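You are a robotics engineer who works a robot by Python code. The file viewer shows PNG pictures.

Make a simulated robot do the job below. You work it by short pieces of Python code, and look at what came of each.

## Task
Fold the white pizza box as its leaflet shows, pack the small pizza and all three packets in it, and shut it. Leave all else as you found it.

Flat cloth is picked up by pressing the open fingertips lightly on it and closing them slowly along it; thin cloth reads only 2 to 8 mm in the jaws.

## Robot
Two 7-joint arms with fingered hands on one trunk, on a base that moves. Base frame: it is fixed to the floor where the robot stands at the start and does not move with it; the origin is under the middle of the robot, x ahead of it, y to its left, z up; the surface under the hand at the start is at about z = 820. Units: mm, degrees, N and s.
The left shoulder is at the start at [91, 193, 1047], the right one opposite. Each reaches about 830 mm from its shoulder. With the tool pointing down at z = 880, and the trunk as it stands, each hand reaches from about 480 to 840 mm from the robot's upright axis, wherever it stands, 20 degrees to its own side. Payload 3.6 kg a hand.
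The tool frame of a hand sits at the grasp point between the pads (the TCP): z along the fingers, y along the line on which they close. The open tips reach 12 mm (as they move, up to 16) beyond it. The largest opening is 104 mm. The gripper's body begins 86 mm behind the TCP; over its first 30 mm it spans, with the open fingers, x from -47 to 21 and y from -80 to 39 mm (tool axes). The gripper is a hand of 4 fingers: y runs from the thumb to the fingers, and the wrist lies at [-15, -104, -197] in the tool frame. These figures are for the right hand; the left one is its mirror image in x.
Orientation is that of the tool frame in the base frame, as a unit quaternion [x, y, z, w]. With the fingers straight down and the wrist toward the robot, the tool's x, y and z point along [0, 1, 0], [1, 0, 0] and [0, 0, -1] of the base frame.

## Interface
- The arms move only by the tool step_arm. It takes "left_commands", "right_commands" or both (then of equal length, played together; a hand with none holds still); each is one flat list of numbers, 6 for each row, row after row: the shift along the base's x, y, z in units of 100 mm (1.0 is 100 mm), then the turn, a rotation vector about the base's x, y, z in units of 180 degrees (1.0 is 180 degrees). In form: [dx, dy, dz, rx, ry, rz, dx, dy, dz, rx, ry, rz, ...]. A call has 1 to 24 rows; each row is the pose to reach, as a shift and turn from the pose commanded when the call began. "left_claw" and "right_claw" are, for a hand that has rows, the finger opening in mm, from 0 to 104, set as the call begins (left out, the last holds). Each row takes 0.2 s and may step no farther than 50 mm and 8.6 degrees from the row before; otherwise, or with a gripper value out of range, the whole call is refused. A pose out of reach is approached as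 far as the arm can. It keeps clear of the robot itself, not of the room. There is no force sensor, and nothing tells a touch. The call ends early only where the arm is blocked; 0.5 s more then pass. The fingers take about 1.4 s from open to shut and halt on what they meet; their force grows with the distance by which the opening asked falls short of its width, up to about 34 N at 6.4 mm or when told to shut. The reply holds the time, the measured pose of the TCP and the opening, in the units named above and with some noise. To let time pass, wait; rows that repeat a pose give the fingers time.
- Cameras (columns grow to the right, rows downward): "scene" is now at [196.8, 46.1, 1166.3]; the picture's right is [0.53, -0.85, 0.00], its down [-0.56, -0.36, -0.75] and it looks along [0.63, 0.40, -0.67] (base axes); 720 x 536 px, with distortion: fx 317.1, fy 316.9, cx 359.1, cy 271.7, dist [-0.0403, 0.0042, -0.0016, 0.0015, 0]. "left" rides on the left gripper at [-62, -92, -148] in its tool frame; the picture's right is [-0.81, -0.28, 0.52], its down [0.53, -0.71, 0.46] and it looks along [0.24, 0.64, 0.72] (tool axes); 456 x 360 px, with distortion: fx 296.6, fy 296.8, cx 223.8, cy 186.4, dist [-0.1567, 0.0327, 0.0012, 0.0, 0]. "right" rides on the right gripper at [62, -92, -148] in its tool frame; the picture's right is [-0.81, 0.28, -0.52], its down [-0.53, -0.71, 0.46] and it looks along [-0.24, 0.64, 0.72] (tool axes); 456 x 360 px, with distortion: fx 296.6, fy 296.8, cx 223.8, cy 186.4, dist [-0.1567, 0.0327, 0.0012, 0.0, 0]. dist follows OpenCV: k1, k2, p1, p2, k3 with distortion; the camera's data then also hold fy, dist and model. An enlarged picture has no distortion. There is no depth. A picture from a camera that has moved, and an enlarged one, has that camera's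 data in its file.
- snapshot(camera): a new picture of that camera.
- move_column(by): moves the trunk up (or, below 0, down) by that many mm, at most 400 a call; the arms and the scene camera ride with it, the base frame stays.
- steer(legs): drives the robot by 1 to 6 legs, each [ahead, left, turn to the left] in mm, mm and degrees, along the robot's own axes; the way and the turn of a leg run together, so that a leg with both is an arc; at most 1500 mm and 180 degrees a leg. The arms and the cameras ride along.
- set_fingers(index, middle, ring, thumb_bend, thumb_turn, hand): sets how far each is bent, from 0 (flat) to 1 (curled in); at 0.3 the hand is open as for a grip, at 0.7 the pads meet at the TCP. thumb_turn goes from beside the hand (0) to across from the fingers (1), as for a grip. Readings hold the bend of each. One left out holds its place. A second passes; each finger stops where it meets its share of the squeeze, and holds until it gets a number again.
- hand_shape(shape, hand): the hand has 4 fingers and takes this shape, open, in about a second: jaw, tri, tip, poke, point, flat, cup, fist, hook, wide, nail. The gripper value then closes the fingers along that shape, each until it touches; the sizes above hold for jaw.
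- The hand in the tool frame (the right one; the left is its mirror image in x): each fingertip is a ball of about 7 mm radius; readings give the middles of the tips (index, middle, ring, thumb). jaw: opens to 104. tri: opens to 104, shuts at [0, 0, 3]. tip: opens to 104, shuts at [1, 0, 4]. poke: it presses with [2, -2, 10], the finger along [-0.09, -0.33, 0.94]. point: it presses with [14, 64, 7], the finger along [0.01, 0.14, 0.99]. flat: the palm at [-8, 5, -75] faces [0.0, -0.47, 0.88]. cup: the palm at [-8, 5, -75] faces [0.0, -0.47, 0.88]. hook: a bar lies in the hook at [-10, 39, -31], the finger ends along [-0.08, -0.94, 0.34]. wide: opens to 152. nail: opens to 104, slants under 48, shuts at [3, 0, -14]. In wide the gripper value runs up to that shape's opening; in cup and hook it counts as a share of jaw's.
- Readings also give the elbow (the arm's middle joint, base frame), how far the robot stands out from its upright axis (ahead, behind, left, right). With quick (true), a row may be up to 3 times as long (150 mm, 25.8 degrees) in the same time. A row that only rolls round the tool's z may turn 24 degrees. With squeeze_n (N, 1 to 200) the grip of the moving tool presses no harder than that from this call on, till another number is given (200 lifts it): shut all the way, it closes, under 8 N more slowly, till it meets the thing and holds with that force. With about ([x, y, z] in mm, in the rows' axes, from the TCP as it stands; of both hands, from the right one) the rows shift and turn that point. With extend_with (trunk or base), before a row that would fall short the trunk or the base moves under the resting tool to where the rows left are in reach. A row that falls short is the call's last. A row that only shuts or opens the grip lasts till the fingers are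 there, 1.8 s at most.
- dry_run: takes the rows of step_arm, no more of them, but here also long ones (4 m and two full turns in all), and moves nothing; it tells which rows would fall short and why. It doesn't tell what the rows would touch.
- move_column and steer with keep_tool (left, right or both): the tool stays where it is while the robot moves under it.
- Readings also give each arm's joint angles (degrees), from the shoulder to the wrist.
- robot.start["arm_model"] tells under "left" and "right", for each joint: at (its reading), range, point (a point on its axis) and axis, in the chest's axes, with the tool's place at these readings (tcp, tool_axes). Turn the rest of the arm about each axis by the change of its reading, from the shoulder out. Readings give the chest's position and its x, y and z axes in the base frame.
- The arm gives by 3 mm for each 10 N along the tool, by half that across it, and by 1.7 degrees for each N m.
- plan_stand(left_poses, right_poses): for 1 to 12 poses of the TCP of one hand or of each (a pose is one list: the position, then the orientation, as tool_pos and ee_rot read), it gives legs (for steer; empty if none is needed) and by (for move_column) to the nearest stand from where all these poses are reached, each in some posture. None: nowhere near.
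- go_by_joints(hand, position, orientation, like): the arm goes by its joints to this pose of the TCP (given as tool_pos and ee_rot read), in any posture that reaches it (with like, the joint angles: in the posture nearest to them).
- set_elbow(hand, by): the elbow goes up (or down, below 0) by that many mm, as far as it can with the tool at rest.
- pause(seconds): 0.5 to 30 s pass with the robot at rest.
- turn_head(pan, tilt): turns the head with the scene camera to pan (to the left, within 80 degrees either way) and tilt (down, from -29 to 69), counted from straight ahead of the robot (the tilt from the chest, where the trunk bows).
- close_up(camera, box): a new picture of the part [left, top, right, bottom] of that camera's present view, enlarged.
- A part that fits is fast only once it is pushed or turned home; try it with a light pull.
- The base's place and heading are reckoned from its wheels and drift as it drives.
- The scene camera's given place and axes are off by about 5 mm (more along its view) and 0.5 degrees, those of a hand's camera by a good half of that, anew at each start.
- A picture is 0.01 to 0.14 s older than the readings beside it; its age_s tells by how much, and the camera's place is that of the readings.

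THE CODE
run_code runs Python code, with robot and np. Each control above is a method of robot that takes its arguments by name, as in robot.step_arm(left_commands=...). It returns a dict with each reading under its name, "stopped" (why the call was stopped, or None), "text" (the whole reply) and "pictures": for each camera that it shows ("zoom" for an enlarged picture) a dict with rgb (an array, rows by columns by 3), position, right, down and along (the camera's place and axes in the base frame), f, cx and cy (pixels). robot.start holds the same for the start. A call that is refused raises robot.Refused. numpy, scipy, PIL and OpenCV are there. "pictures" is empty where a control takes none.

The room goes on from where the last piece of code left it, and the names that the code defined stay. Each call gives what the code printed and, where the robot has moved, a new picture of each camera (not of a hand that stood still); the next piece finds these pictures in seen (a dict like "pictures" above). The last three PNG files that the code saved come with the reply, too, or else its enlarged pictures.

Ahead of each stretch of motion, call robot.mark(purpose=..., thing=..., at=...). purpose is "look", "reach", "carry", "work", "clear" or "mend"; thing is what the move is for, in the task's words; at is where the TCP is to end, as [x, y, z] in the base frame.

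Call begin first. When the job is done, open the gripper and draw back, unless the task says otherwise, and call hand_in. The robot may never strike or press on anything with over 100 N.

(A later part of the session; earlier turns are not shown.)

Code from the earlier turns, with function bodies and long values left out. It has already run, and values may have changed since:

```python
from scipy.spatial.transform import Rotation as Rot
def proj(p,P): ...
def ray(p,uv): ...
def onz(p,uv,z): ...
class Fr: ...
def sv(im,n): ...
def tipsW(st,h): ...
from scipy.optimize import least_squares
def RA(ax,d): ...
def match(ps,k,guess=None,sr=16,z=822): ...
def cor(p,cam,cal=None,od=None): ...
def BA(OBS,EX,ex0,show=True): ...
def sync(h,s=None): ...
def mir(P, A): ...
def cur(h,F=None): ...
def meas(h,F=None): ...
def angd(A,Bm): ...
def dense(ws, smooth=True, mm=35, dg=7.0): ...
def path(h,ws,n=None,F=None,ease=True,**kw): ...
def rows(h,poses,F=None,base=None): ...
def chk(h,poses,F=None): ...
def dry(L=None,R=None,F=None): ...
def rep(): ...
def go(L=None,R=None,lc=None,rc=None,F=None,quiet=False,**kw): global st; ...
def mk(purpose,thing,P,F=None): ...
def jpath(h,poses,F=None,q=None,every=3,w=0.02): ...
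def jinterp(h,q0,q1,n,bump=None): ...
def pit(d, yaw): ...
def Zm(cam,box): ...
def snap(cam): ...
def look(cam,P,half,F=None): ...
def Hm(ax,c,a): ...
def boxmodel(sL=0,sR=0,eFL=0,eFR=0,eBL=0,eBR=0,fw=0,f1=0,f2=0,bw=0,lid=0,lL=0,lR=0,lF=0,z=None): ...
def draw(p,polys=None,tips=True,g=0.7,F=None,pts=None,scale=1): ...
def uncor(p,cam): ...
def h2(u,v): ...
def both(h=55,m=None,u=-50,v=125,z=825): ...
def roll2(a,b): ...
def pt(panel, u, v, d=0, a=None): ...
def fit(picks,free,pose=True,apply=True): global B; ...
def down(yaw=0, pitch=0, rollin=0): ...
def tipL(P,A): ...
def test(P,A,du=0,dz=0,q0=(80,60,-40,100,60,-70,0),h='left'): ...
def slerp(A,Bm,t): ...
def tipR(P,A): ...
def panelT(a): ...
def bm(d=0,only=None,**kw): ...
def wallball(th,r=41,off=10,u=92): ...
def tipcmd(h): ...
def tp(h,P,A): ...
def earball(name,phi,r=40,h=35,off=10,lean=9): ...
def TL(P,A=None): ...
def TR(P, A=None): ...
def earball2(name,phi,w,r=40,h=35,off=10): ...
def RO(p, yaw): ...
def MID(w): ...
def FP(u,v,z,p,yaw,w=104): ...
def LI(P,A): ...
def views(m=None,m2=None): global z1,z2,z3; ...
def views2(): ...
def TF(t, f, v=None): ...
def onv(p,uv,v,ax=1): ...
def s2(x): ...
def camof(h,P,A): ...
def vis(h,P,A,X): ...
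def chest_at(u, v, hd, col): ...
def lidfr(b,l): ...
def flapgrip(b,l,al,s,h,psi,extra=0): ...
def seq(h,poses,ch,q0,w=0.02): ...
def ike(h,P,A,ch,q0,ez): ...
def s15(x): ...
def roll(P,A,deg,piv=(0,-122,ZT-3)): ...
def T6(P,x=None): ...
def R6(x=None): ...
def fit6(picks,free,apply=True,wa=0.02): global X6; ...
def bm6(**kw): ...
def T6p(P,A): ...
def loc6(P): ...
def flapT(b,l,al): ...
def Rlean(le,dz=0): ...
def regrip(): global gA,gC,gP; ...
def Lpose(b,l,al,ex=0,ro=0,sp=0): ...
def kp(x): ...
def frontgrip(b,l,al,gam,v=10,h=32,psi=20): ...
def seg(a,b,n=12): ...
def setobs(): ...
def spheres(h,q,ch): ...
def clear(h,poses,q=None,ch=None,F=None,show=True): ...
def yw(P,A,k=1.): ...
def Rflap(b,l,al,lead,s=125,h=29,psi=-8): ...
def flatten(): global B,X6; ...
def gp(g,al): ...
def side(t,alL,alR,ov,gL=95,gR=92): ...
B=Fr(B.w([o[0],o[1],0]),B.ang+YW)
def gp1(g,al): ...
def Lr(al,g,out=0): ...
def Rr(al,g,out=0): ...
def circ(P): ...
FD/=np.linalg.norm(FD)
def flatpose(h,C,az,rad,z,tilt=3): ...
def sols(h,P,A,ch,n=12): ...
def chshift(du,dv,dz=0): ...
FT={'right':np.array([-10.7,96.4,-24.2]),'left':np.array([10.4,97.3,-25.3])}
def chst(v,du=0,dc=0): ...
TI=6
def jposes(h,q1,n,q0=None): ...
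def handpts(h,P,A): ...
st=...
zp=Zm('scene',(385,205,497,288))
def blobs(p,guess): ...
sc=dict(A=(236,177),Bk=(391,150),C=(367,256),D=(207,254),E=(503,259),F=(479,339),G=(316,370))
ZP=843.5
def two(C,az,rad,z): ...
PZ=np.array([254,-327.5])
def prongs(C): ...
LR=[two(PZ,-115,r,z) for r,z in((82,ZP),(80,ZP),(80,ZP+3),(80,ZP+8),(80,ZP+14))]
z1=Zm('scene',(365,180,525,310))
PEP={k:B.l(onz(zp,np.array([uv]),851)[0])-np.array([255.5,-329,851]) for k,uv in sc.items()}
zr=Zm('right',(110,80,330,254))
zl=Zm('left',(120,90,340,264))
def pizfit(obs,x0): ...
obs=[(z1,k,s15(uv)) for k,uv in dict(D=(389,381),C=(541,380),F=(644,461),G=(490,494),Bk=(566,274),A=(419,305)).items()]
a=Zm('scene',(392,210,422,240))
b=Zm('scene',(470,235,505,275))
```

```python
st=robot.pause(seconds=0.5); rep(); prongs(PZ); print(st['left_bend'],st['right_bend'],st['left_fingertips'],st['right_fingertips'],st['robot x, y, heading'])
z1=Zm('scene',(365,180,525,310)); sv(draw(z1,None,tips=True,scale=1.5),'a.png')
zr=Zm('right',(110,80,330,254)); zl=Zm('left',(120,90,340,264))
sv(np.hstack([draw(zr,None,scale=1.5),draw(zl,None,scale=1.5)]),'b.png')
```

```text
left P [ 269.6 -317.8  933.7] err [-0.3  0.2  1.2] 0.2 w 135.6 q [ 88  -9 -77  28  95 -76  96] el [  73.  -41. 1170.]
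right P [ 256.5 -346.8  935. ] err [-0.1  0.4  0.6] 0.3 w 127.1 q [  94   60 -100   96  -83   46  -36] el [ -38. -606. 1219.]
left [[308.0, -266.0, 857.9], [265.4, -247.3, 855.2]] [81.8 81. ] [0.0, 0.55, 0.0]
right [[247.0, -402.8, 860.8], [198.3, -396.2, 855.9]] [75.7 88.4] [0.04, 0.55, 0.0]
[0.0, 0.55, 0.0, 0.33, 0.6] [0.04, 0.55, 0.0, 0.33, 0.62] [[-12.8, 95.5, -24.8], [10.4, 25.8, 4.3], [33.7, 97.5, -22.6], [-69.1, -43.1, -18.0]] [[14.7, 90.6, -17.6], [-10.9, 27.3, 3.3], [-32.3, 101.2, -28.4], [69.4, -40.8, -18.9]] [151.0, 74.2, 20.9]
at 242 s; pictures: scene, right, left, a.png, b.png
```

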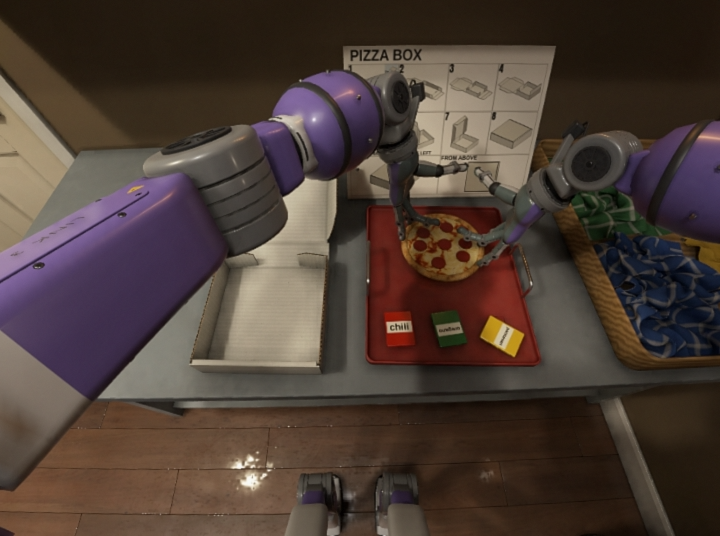

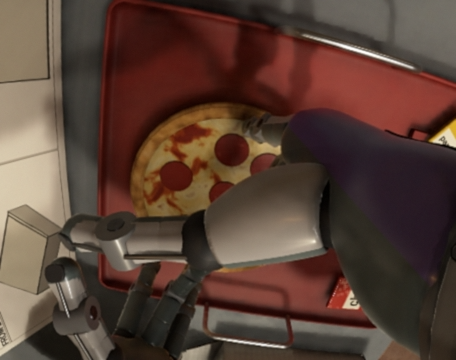

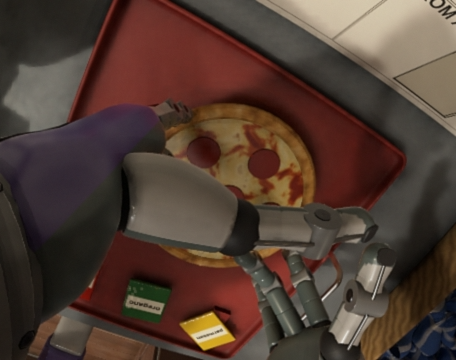

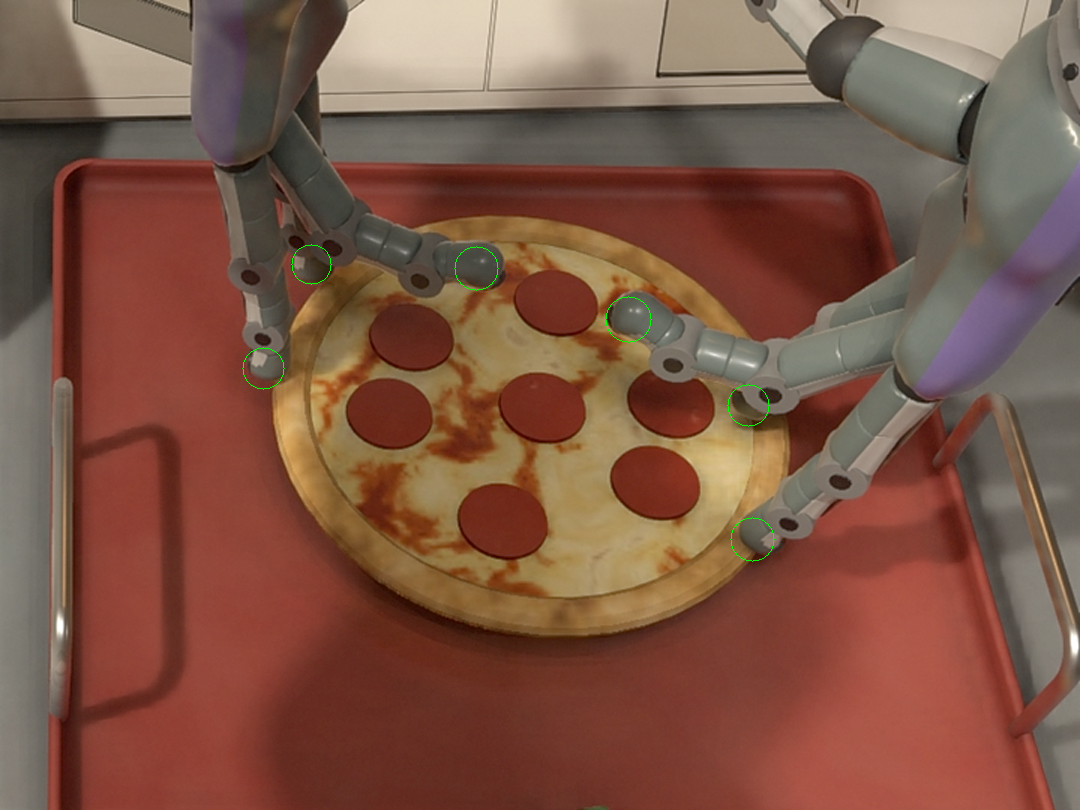

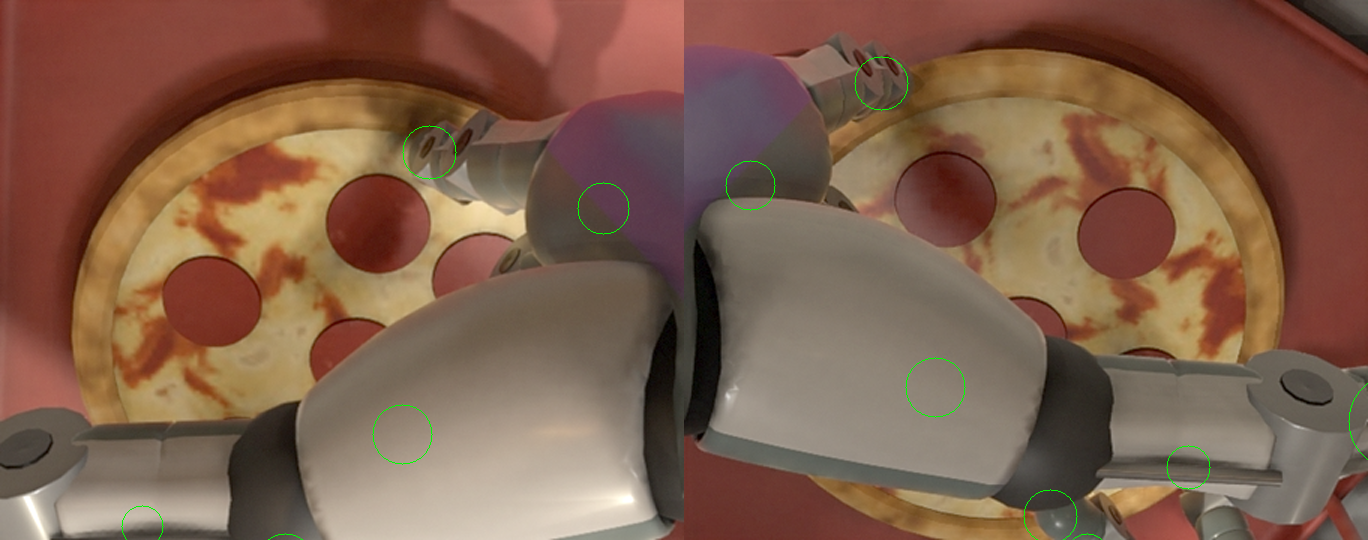

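```python
p=snap('scene'); sv(draw(p,None,scale=1.6),'a.png')
pz=look('scene',[253,-334,850],130); sv(draw(pz,None),'b.png')
pl=snap('left'); pr=snap('right'); sv(np.hstack([draw(pl,None,scale=1.5),draw(pr,None,scale=1.5)]),'c.png')
prongs(np.array([253,-334])); print(st['left_bend'],st['right_bend']); print(PEP)
```

```text
left [[308.0, -266.0, 857.9], [265.4, -247.3, 855.2]] [87.4 87.5] [0.0, 0.55, 0.0]
right [[247.0, -402.8, 860.8], [198.3, -396.2, 855.9]] [69.1 82.8] [0.04, 0.55, 0.0]
[0.0, 0.55, 0.0, 0.33, 0.6] [0.04, 0.55, 0.0, 0.33, 0.62]
{'A': array([31.7, 35.9,  0. ]), 'Bk': array([ 43.4, -16.4,   0. ]), 'C': array([-0.3, -2.8,  0. ]), 'D': array([ 0.2, 48.2,  0. ]), 'E': array([ -1.2, -46. ,   0. ]), 'F': array([-32.2, -33.3,   0. ]), 'G': array([-44.1,  18.7,   0. ])}
at 242 s; pictures: a.png, b.png, c.png
```

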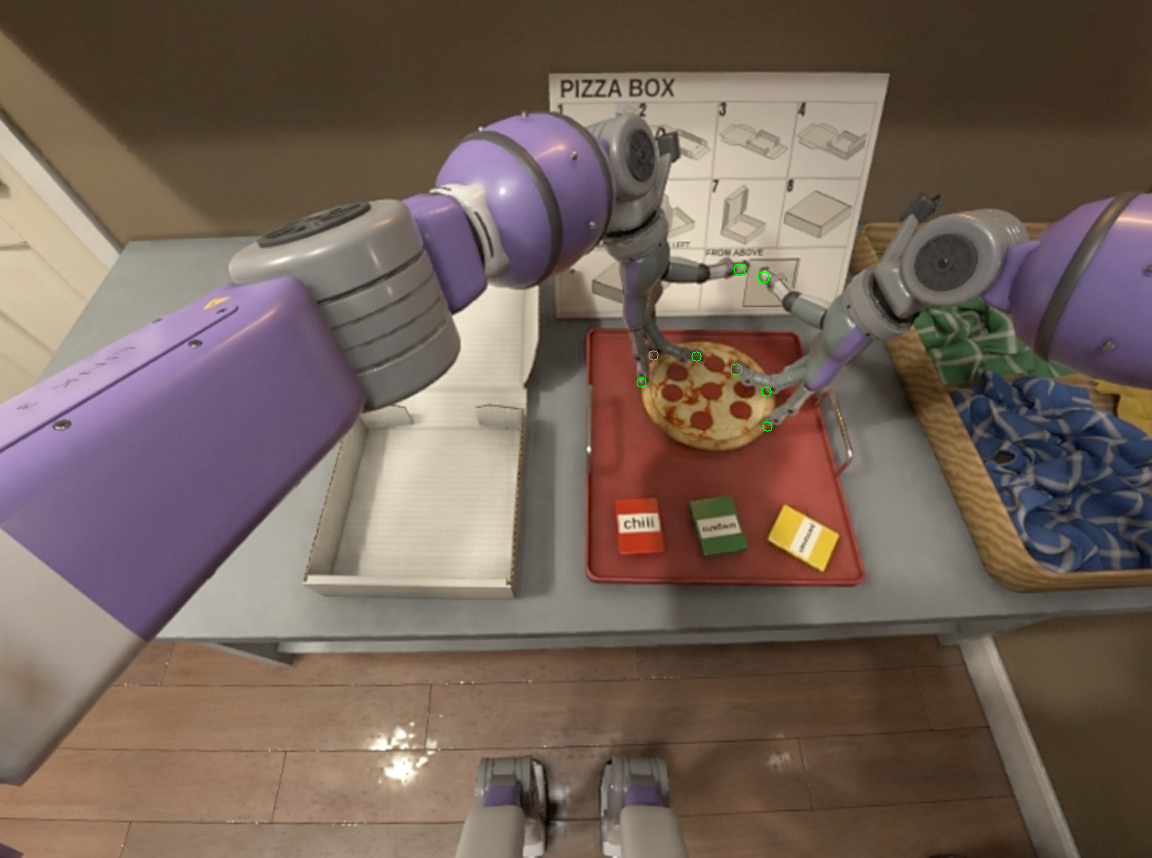

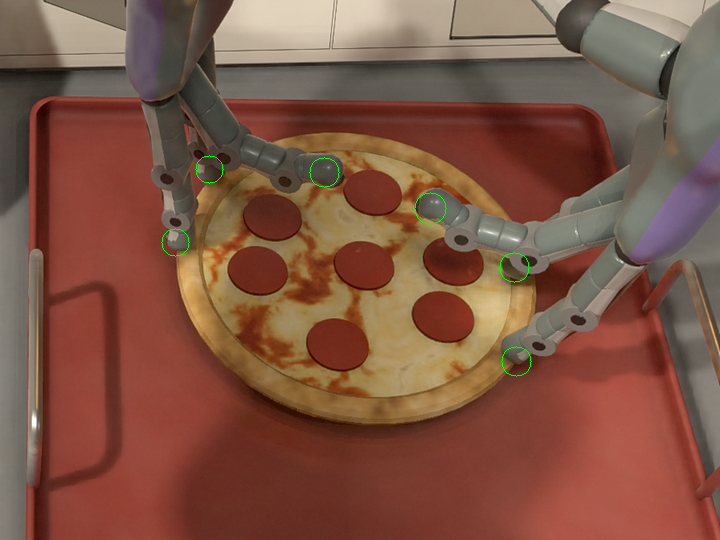

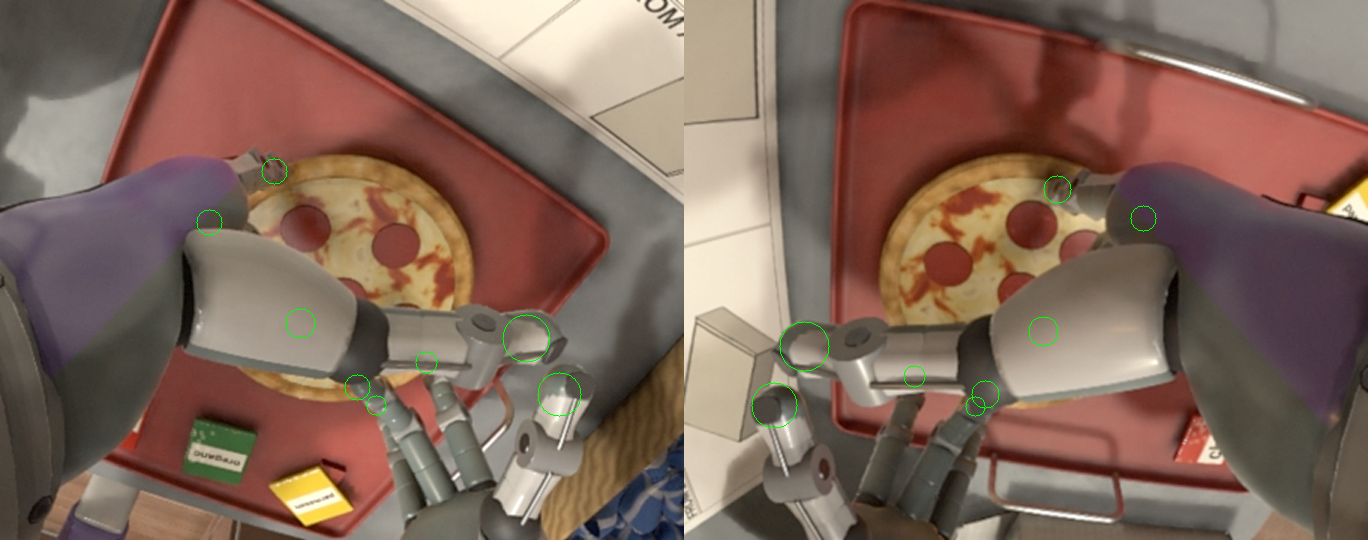

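```python
print(np.round(st['right_fingertips'],1),np.round(st['left_fingertips'],1))
PZ=np.array([253.,-334.])
w1=two((254,-327.5),-115,83,865); w2=two(PZ,-115,122,864)
L=path('left',[w1[0],w2[0]],n=4); R=path('right',[w1[1],w2[1]],n=4)
print(chk('left',L),chk('right',R)); clear('left',L); clear('right',R)
mk('mend','small pizza',R[-1][0])
go(L,R); prongs(PZ)
print(np.round(st['right_fingertips'],1),np.round(st['left_fingertips'],1))
st=robot.set_fingers(hand='right',index=0.15,ring=0.15); st=robot.set_fingers(hand='left',index=0.15,ring=0.15)
prongs(PZ); print(np.round(st['right_fingertips'],1),np.round(st['left_fingertips'],1))
pz=look('scene',[253,-334,850],130); sv(draw(pz,None),'b.png')
pl=snap('left'); pr=snap('right'); sv(np.hstack([draw(pl,None,scale=1.5),draw(pr,None,scale=1.5)]),'c.png')
```

```text
[[ 14.7  90.6 -17.6]
 [-10.9  27.3   3.3]
 [-32.3 101.2 -28.4]
 [ 69.4 -40.8 -18.9]] [[-12.8  95.5 -24.8]
 [ 10.4  25.8   4.3]
 [ 33.7  97.5 -22.6]
 [-69.1 -43.1 -18. ]]
[12.6  0. ] [16.8  0. ]
left {'table': (155, 3, 8), 'box': (160, 3, 8), 'handles': (114, 2, 8), 'pizza': (125, 0, 8)} [ 89.  -8. -76.  24.  96. -79.  91.]
right {'table': (157, 3, 8), 'box': (313, 0, 8), 'handles': (93, 3, 8), 'pizza': (127, 0, 8)} [ 94.  68. -99.  98. -79.  47. -42.]
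left P [ 285.6 -286.8  940.6] err [-1.1 -0.4  1.6] 0.4 w 135.5 q [ 89  -8 -75  25  95 -79  91] el [  76.  -35. 1179.]
right P [ 237.9 -392.1  940.5] err [-0.  -0.4 -0.4] 0.3 w 137.3 q [ 93  67 -98  98 -79  47 -43] el [ -72. -628. 1223.]
left [[323.1, -233.8, 863.9], [282.5, -215.0, 862.2]] [122.2 122.6] [0.0, 0.55, 0.0]
right [[221.2, -456.5, 863.0], [181.9, -436.0, 863.2]] [126.5 124.3] [0.0, 0.55, 0.0]
[[ 11.6  98.  -26.1]
 [-10.9  27.3   3.3]
 [-32.7  96.8 -24.3]
 [ 69.1 -42.8 -17.6]] [[-11.4  96.6 -25.3]
 [ 10.4  25.8   4.3]
 [ 33.3  98.  -24.5]
 [-68.6 -42.2 -17. ]]
left [[310.8, -254.0, 872.3], [276.2, -236.1, 872.6]] [ 98.7 100.6] [0.16, 0.55, 0.15]
right [[229.0, -433.0, 872.2], [193.1, -417.5, 872.0]] [101.9 102.8] [0.15, 0.55, 0.15]
[[  8.9  79.2  -8. ]
 [-10.9  27.3   3.3]
 [-30.2  79.7  -8.9]
 [ 65.7 -31.3 -16.1]] [[ -8.8  78.8  -7.4]
 [ 10.4  25.8   4.3]
 [ 30.1  79.2  -8.9]
 [-66.7 -34.2 -15.7]]
at 245 s; pictures: scene, right, left, b.png, c.png
```

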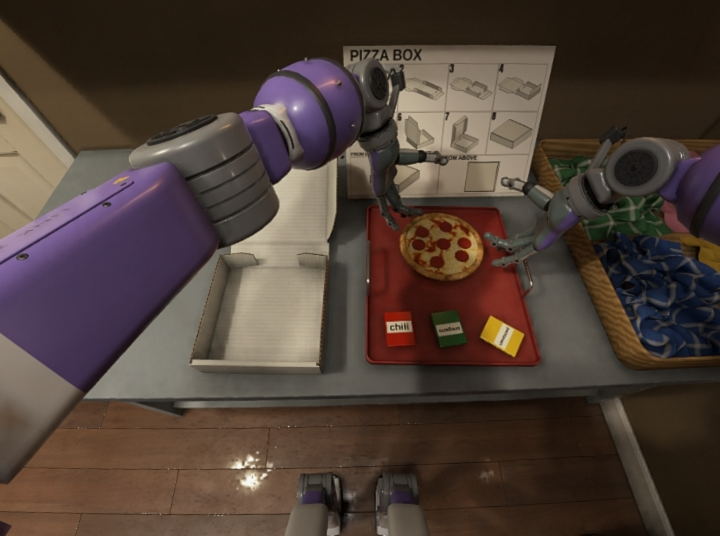

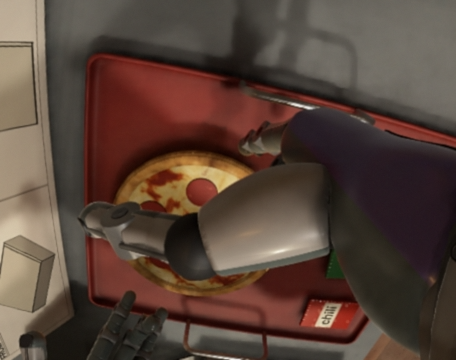

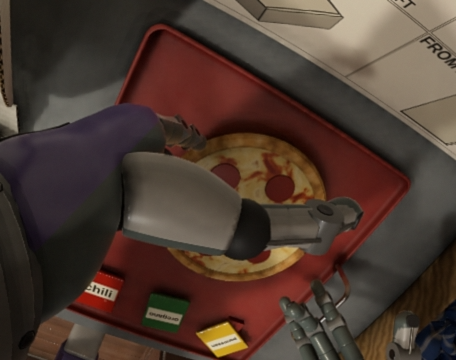

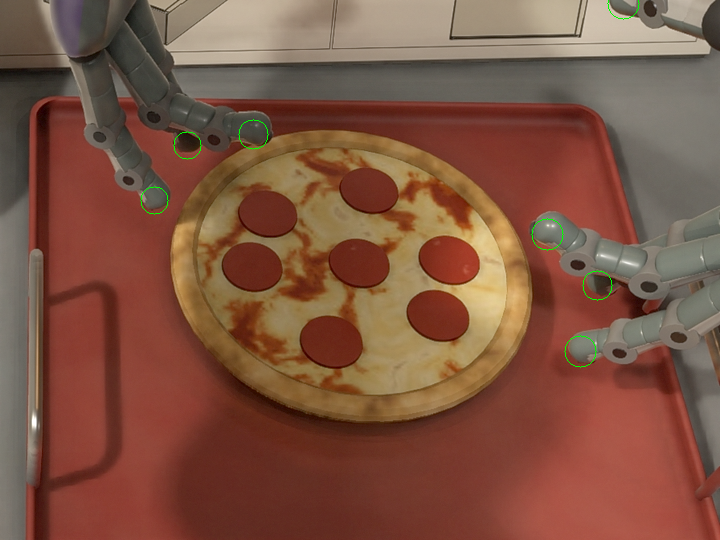

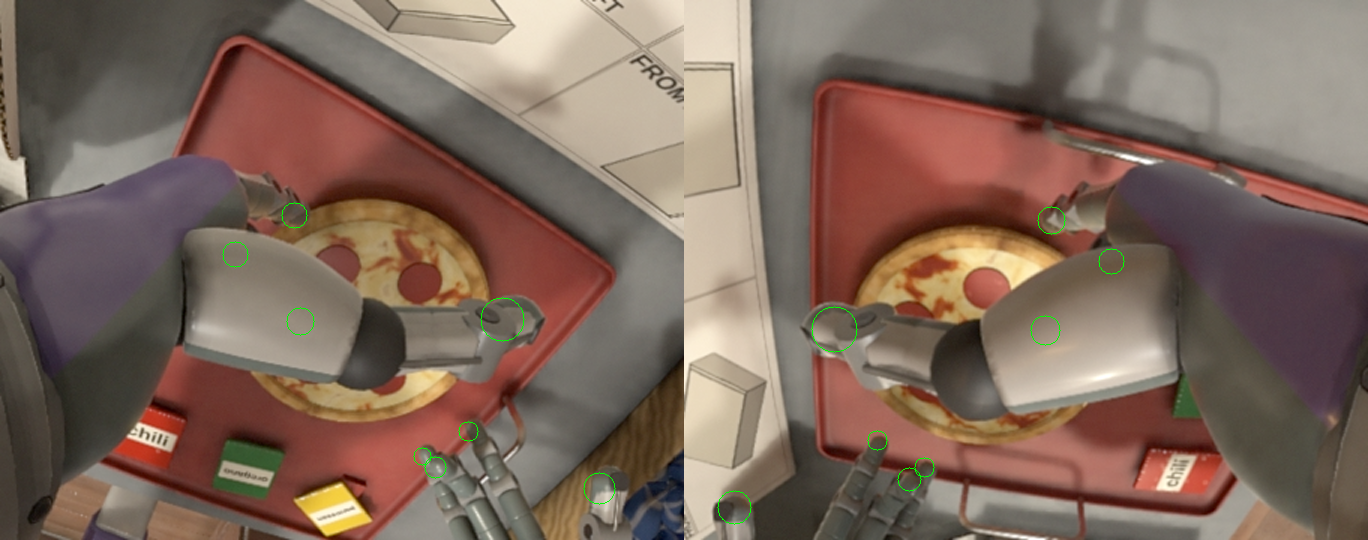

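```python
obs=[(pz,k,np.array(uv,float)) for k,uv in dict(A=(268,213),Bk=(369,190),C=(359,263),D=(252,266),E=(449,260),F=(438,315),G=(331,341)).items()]
for p_,k,uv in obs: print(k,B.l(onz(p_,uv,851)).round(1) if True else '')
zl=Zm('left',(130,100,360,290)); zr=Zm('right',(60,120,300,310))
sv(np.hstack([draw(zl,None,scale=720/zl['rgb'].shape[1]),draw(zr,None,scale=720/zl['rgb'].shape[1])]) if zl['rgb'].shape==zr['rgb'].shape else draw(zl,None),'c.png')
print(zl['rgb'].shape,zr['rgb'].shape)
f1=look('scene',[283,-228,900],55); f2=look('scene',[190,-435,895],55)
sv(np.hstack([draw(f1,None),draw(f2,None)]),'a.png'); sv(draw(zr,None,scale=1.5),'b.png')
```

```text
A [[ 286.8 -293.9  851. ]]
Bk [[ 301.6 -345.1  851. ]]
C [[ 256.7 -334.2  851. ]]
D [[ 254.6 -283.2  851. ]]
E [[ 258.8 -377.3  851. ]]
F [[ 226.9 -366.8  851. ]]
G [[ 212.1 -315.4  851. ]]
(360, 456, 3) (360, 456, 3)
at 245 s; pictures: c.png, a.png, b.png
```

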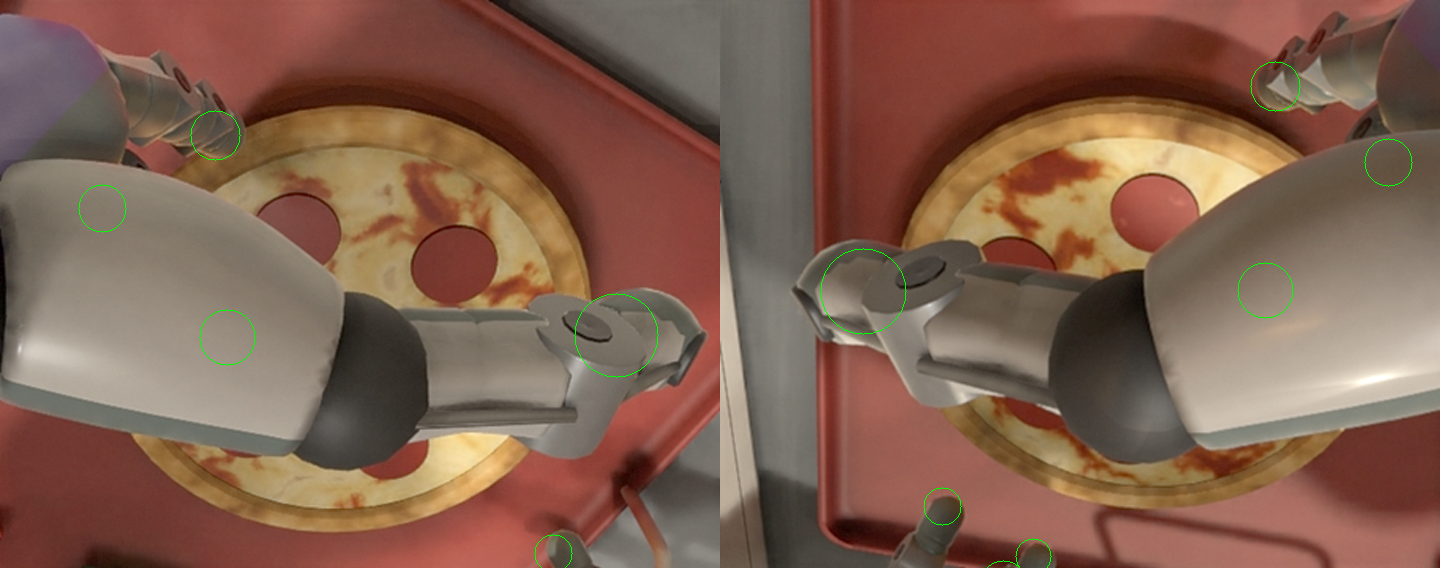

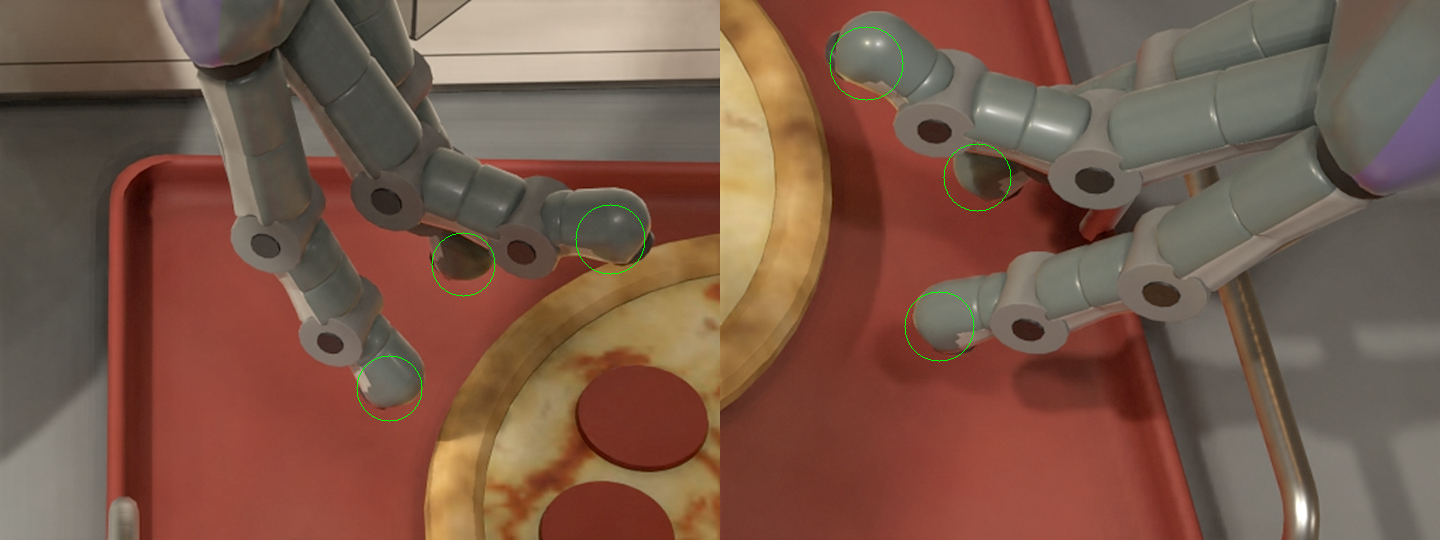

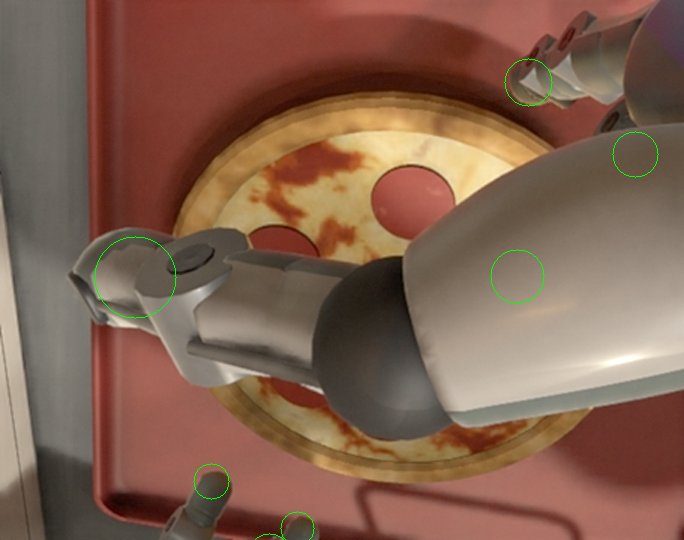

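```python
sc=720/456
def us(uv): return (np.array(uv,float)-(sc-1)/2)/sc
obs2=obs+[(zl,'Bk',us((454,265))),(zl,'A',us((298,232))),(zr,'E',us((435,213)))]
xp=pizfit(obs2,np.array([256,-331,851,0,0,0.]))
def pf4(obs):
    def f(x):
        Rm=Rot.from_euler('z',x[3],degrees=True).as_matrix(); r=[]
        for p,k,uv in obs:
            W=B.w(x[:3]+Rm@PEP[k]); r+=list((proj(p,W)[0]-uv)/p['f']*np.linalg.norm(W-p['position']))
        return np.array(r)
    s=least_squares(f,[256,-331,851,0]); print(s.x.round(1),s.fun.round(1)); return s.x
x4=pf4(obs2)
# finger joints: discs on the near side, ~6.5 mm off the finger's plane
for h,p_,tip,uvs in(('left',f1,2,[(330,343),(265,245)]),('right',f2,2,[(1025-720,329),(1162-720,294)])):
    P,A=meas(h); t=np.array(st[h+'_fingertips'][tip]); sg=1 if h=='left' else -1
    for uv,off in zip(uvs,(7,8)):
        o=p_['position']; d=ray(p_,np.array(uv,float)); d=np.array(d).reshape(-1)[-3:]
        ol=A.T@(B.l(o)-P); dl=A.T@(B.R.T@d); k=(t[0]+sg*off-ol[0])/dl[0]; q=ol+k*dl
        print(h,q.round(1),(A@(q-t)).round(1), 'along FD',round((q-t)@FD,1),'palmar',round((q-t)@np.array([0,-FD[2],FD[1]]),1))
th=np.radians(np.arange(0,360,10))
def ring(C,z,r=86.3): return np.c_[C[0]+r*np.cos(th),C[1]+r*np.sin(th),np.full(len(th),z)]
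pol={'a':ring(x4,x4[2]-5)}
sv(draw(pz,pol),'a.png'); sv(np.hstack([draw(zl,pol,scale=sc),draw(zr,pol,scale=sc)]),'c.png')
```

```text
[ 256.8 -331.2  851.2   -0.7    1.3    2.5] 2.5
[ 256.9 -331.2  851.1    2.8] [-0.1 -0.   0.5  0.4 -0.2 -0.1 -0.2 -0.1  0.   0.6 -0.7  0.4 -0.7  0.1  0.5  1.4 -0.6  1.2 -2.7 -0.9]
left [ 37.1  69.9 -26.5] [-1.3 13.8 15.9] along FD -17.1 palmar -10.2
left [ 38.1  55.8 -50.6] [ 4.5 28.5 39. ] along FD -41.7 palmar -23.3
right [-37.2  69.6 -26.4] [-11.2  -7.5  16.6] along FD -17.8 palmar -9.7
right [-38.2  55.3 -50.7] [-18.8 -21.4  39.9] along FD -42.6 palmar -22.9
at 245 s; pictures: a.png, c.png
```

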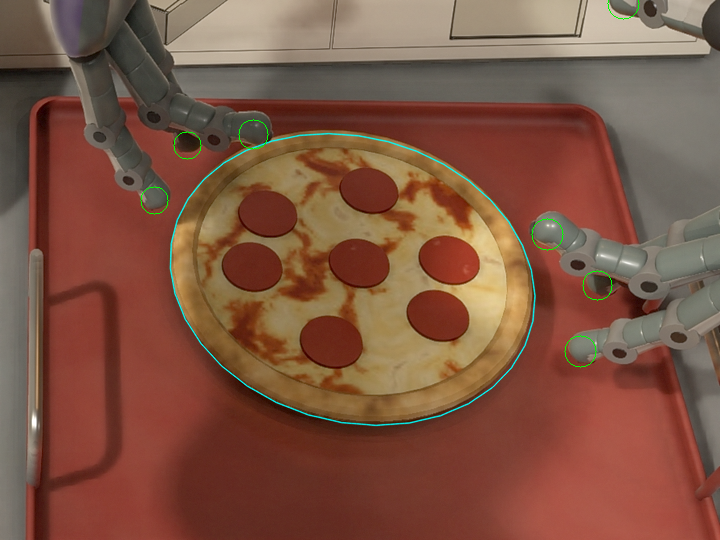

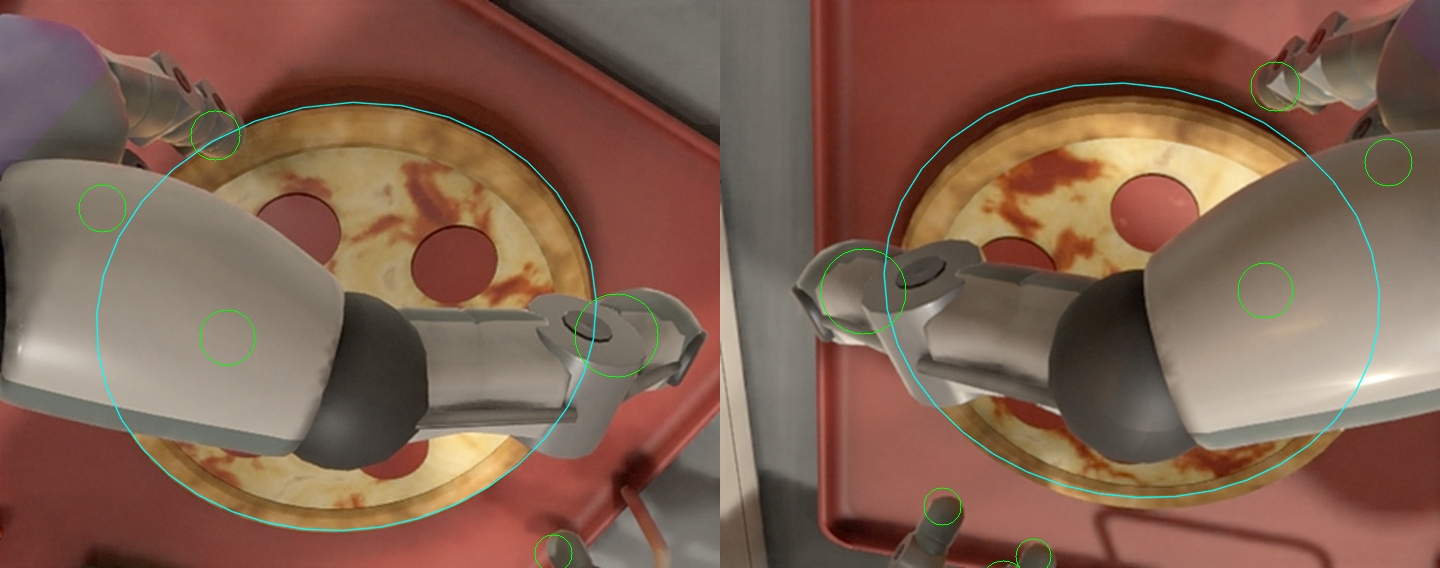

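```python
PZ=np.array([257.,-331.])
FT0=dict(FT)
for h in('left','right'): FT[h]=np.array(st[h+'_fingertips'])[[0,2]].mean(0)
print(FT)
def two(C,az,rad,z,t=2):
    return flatpose('left',C,az+180,rad,z-2,t),flatpose('right',C,az,rad,z+0.3,t)
ws=[two(PZ,-115,99,850,4),two(PZ,-115,95,835,3),two(PZ,-115,88,832.5,3),two(PZ,-115,80.5,832.5,3)]
L=path('left',[w[0] for w in ws[:2]],n=4)+[ws[2][0],ws[3][0]]; R=path('right',[w[1] for w in ws[:2]],n=4)+[ws[2][1],ws[3][1]]
print(chk('left',L),chk('right',R)); clear('left',L); clear('right',R); dry(L,R)
BC=np.array([108.3,0.])
# carry preview
wsC=[two(PZ,-115,80.5,870,3),two(PZ*0.97+BC*0.03,-116,80.5,905,3),two(PZ*0.5+BC*0.5,-125,80.5,915,3),two(BC,-135,80.5,905,1),two(BC,-135,80.5,870,-1),two(BC,-135,80.5,833,-2)]
for i,h in enumerate(('left','right')):
    q=clear(h,(L,R)[i],show=False); f,T=dense([ws[3][i]]+[w[i] for w in wsC]); clear(h,[f(a) for a in np.linspace(0,1,30)],q=q)
```

```text
{'right': array([-10.6,  79.5,  -8.4]), 'left': array([10.7, 79. , -8.2])}
[11.2  0.9] [11.5  0.9]
left {'table': (117, 5, 8), 'box': (138, 3, 8), 'handles': (82, 4, 8), 'pizza': (89, 5, 8), 'short': (5, 3, 1)} [ 87. -16. -76.  11.  92. -74.  86.]
right {'table': (119, 5, 8), 'box': (311, 5, 8), 'handles': (59, 4, 8), 'pizza': (91, 5, 8)} [  91.   60. -101.   93.  -84.   45.  -38.]
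left hand would fall short: row 2, 3, 4, 5, 6 (row 2: the arm is stretched; short by 3.0 mm and 0.0 degrees; the last pose is in reach with the trunk moved by -100.0 mm; with extend_with the robot looks for a place from which the rows are in reach)
left fingertips at the last pose, as now bent (base frame): [[720.0, 173.0, 832.0], [697.0, 139.0, 873.0], [681.0, 178.0, 832.0], [774.0, 123.0, 934.0]]
right fingertips at the last pose, as now bent (base frame): [[708.0, 14.0, 833.0], [691.0, 50.0, 873.0], [669.0, 15.0, 832.0], [768.0, 54.0, 933.0]]
left {'short': (0, 3, 1), 'table': (117, 0, 8), 'box': (68, 29, 8), 'handles': (83, 0, 8), 'pizza': (89, 0, 8)} [ 75.  51. -77.  91.  89. -81.  81.]
right {'table': (119, 0, 8), 'box': (68, 29, 8), 'handles': (61, 0, 8), 'pizza': (91, 0, 8)} [  84.    9. -104.  112. -136.   75.   66.]
at 245 s; pictures: scene
```

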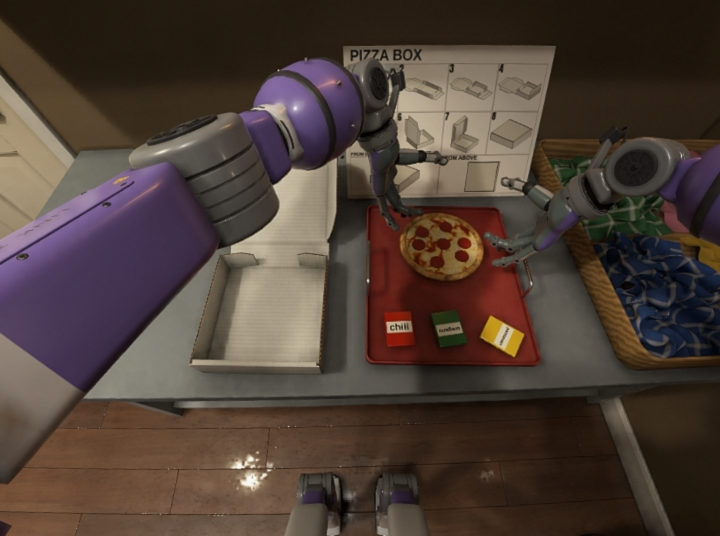

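```python
for az in(-110,-106,-102):
    print('az',az)
    ws=[two(PZ,(az-115)/2,100,852,4),two(PZ,az,95,835,3),two(PZ,az,88,832.5,3),two(PZ,az,80.5,832.5,3)]
    L=path('left',[w[0] for w in ws[:2]],n=4)+[ws[2][0],ws[3][0]]; R=path('right',[w[1] for w in ws[:2]],n=4)+[ws[2][1],ws[3][1]]
    clear('left',L); clear('right',R); dry(L,R)
print([ (j['range']) for j in robot.start['arm_model']['left']['joints']] if 'joints' in robot.start['arm_model']['left'] else robot.start['arm_model']['left'])
```

```text
az -110
left {'table': (116, 4, 8), 'box': (132, 3, 8), 'handles': (78, 4, 8), 'pizza': (88, 5, 8)} [ 85.  -8. -78.  28.  91. -72.  99.]
right {'table': (119, 5, 8), 'box': (315, 5, 8), 'handles': (58, 4, 8), 'pizza': (92, 5, 8)} [  91.   58. -100.   89.  -80.   47.  -47.]
every row is in reach
left fingertips at the last pose, as now bent (base frame): [[713.0, 175.0, 832.0], [693.0, 140.0, 873.0], [674.0, 177.0, 832.0], [771.0, 130.0, 934.0]]
right fingertips at the last pose, as now bent (base frame): [[715.0, 15.0, 833.0], [695.0, 50.0, 873.0], [676.0, 13.0, 832.0], [771.0, 61.0, 933.0]]
az -106
left {'table': (116, 4, 8), 'box': (126, 3, 8), 'handles': (73, 4, 8), 'pizza': (88, 5, 8)} [ 84.  -3. -79.  38.  90. -70. 109.]
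right {'table': (119, 5, 8), 'box': (318, 5, 8), 'handles': (58, 4, 8), 'pizza': (92, 5, 8)} [ 90.  57. -99.  86. -77.  50. -54.]
every row is in reach
left fingertips at the last pose, as now bent (base frame): [[707.0, 176.0, 832.0], [690.0, 139.0, 873.0], [668.0, 175.0, 832.0], [768.0, 135.0, 934.0]]
right fingertips at the last pose, as now bent (base frame): [[720.0, 17.0, 833.0], [698.0, 50.0, 873.0], [682.0, 12.0, 832.0], [774.0, 66.0, 933.0]]
az -102
left {'table': (116, 4, 8), 'box': (121, 3, 8), 'handles': (68, 4, 8), 'pizza': (88, 5, 8)} [ 83.   0. -80.  46.  88. -68. 117.]
right {'table': (119, 5, 8), 'box': (320, 5, 8), 'handles': (57, 4, 8), 'pizza': (92, 5, 8)} [ 90.  56. -98.  83. -74.  52. -60.]
every row is in reach
left fingertips at the last pose, as now bent (base frame): [[701.0, 177.0, 832.0], [687.0, 139.0, 873.0], [663.0, 173.0, 832.0], [765.0, 140.0, 934.0]]
right fingertips at the last pose, as now bent (base frame): [[726.0, 19.0, 833.0], [701.0, 51.0, 873.0], [687.0, 12.0, 832.0], [775.0, 72.0, 933.0]]
{'at': [43.02, 83.29, 41.3, 123.69, 91.59, -102.93, 29.96], 'range': [[-66.0, 170.0], [-23.0, 147.0], [-147.0, 147.0], [2.0, 144.0], [-164.0, 164.0], [-115.0, 115.0], [-172.0, 172.0]], 'point': [[20.0, 124.6, 0.0], [20.0, 192.6, 0.0], [27.5, 285.6, -8.0], [47.8, 504.7, 2.3], [55.2, 485.2, 96.7], [63.2, 389.9, 267.6], [115.6, 389.9, 251.0]], 'axis': [[0.0, -1.0, 0.0], [0.7311, 0.0, 0.6823], [-0.0797, -0.9932, 0.0854], [0.9916, -0.0877, -0.0952], [-0.0407, 0.4868, -0.8726], [-0.1503, -0.8663, -0.4763], [-0.9536, 0.0, 0.3009]], 'slides': [False, False, False, False, False, False, False], 'tcp': [262.7, 374.9, 167.6], 'tool_axes': [[0.0, 1.0, 0.0], [0.8143, 0.0, 0.5805], [0.5805, 0.0, -0.8143]]}
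at 245 s; pictures: scene
```

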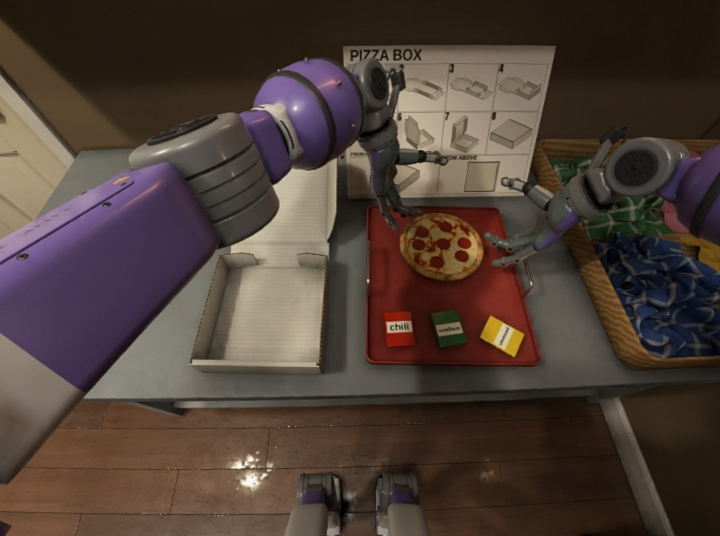

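```python
AZ=-107
ws=[two(PZ,(AZ-115)/2,100,852,4),two(PZ,AZ,95,835,3),two(PZ,AZ,88,832.5,3),two(PZ,AZ,81.5,832.5,3)]
L=path('left',[w[0] for w in ws[:2]],n=4)+[ws[2][0],ws[3][0]]; R=path('right',[w[1] for w in ws[:2]],n=4)+[ws[2][1],ws[3][1]]
mk('reach','small pizza',R[-1][0])
go(L,R); prongs(PZ)
print(np.round(st['right_fingertips'],1)[[0,2]],np.round(st['left_fingertips'],1)[[0,2]])
pz=look('scene',[257,-331,850],130); sv(draw(pz,{'a':ring(PZ,846)}),'b.png')
f1=look('scene',[283,-245,850],45); f2=look('scene',[230,-415,850],45)
sv(np.hstack([draw(f1,None),draw(f2,None)]),'a.png')
```

```text
left P [ 277.9 -296.4  898. ] err [-0.   2.7  1.9] 0.7 w 107.6 q [ 86  -4 -82  37  93 -70 108] el [  68.  -13. 1154.]
right P [ 258.5 -368.8  898.3] err [ 1.9 -0.1 -0.3] 0.6 w 109.2 q [  92   57 -101   86  -77   49  -52] el [ -27. -597. 1210.]
left [[299.2, -257.8, 833.2], [263.1, -244.4, 832.8]] [84.5 86.8] [0.17, 0.55, 0.16]
right [[252.9, -414.9, 833.1], [216.1, -404.6, 832.9]] [84.  84.1] [0.16, 0.55, 0.16]
[[  8.   79.2  -8.2]
 [-30.2  79.7  -8.9]] [[-9.1 77.6 -6.1]
 [29.3 79.1 -7.8]]
at 247 s; pictures: scene, right, left, b.png, a.png
```

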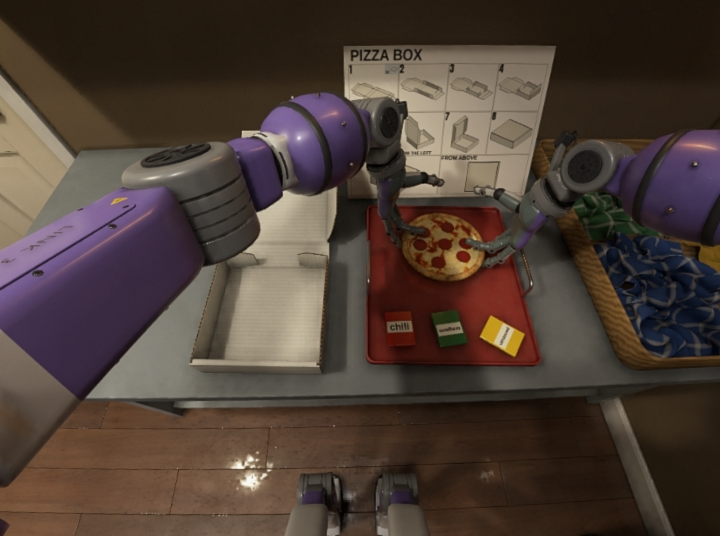

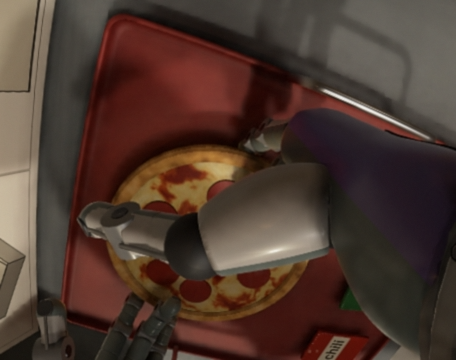

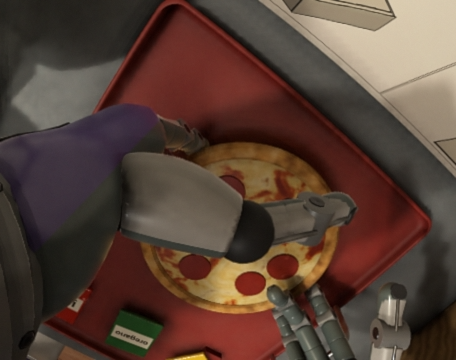

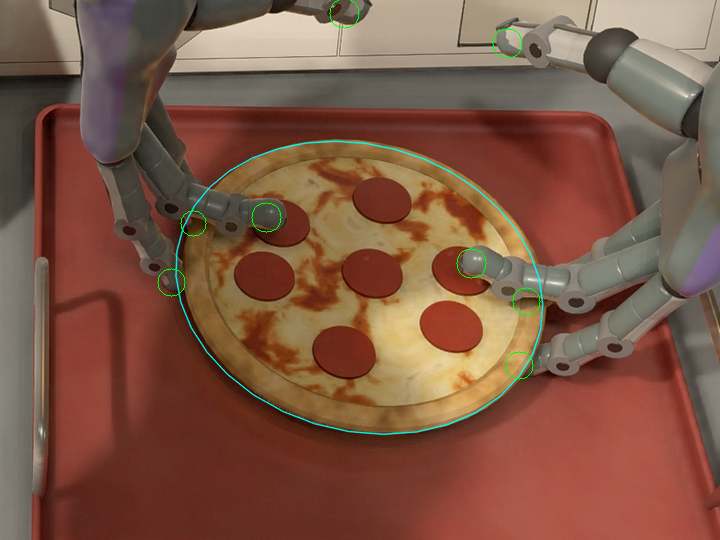

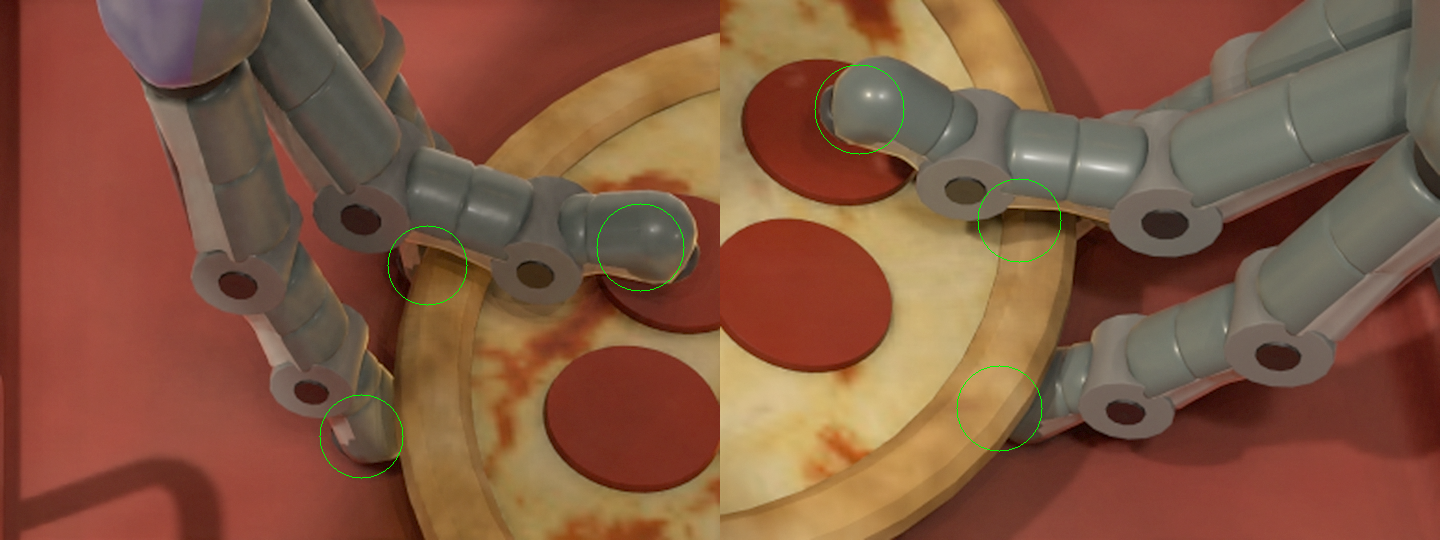

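```python
RD=78.5
ws=[two(PZ,AZ,RD,834,3),two(PZ,AZ,RD,839,3),two(PZ,AZ,RD,849,3),two(PZ,AZ,RD,861,3),two(PZ,AZ,RD,870,3)]
L=[w[0] for w in ws]; R=[w[1] for w in ws]
mk('carry','small pizza',R[-1][0])
go(L,R); prongs(PZ)
print(np.round(st['right_fingertips'],1)[[0,2]],np.round(st['left_fingertips'],1)[[0,2]])
pz=look('scene',[257,-331,885],130); sv(draw(pz,{'a':ring(PZ,883.5)}),'b.png')
f1=look('scene',[283,-245,885],45); f2=look('scene',[230,-415,885],45)
sv(np.hstack([draw(f1,None),draw(f2,None)]),'a.png')
```

```text
left P [ 278.9 -301.   936. ] err [1.9 0.9 2.4] 0.2 w 106.7 q [ 88  -1 -81  45  93 -72 113] el [  77.    2. 1168.]
right P [ 259.7 -367.5  934.3] err [ 2.2 -1.6 -1.8] 0.4 w 113.3 q [  96   59 -100   91  -78   53  -49] el [ -33. -602. 1221.]
left [[299.8, -263.6, 872.5], [267.8, -245.0, 869.5]] [79.8 86.6] [0.17, 0.55, 0.14]
right [[252.1, -415.9, 867.2], [218.1, -404.7, 867.7]] [85.  83.4] [0.13, 0.55, 0.14]
[[  6.6  82.2 -10.2]
 [-29.2  81.3  -9.9]] [[ -8.9  75.8  -6.3]
 [ 27.2  82.4 -12.2]]
at 250 s; pictures: scene, right, left, b.png, a.png
```

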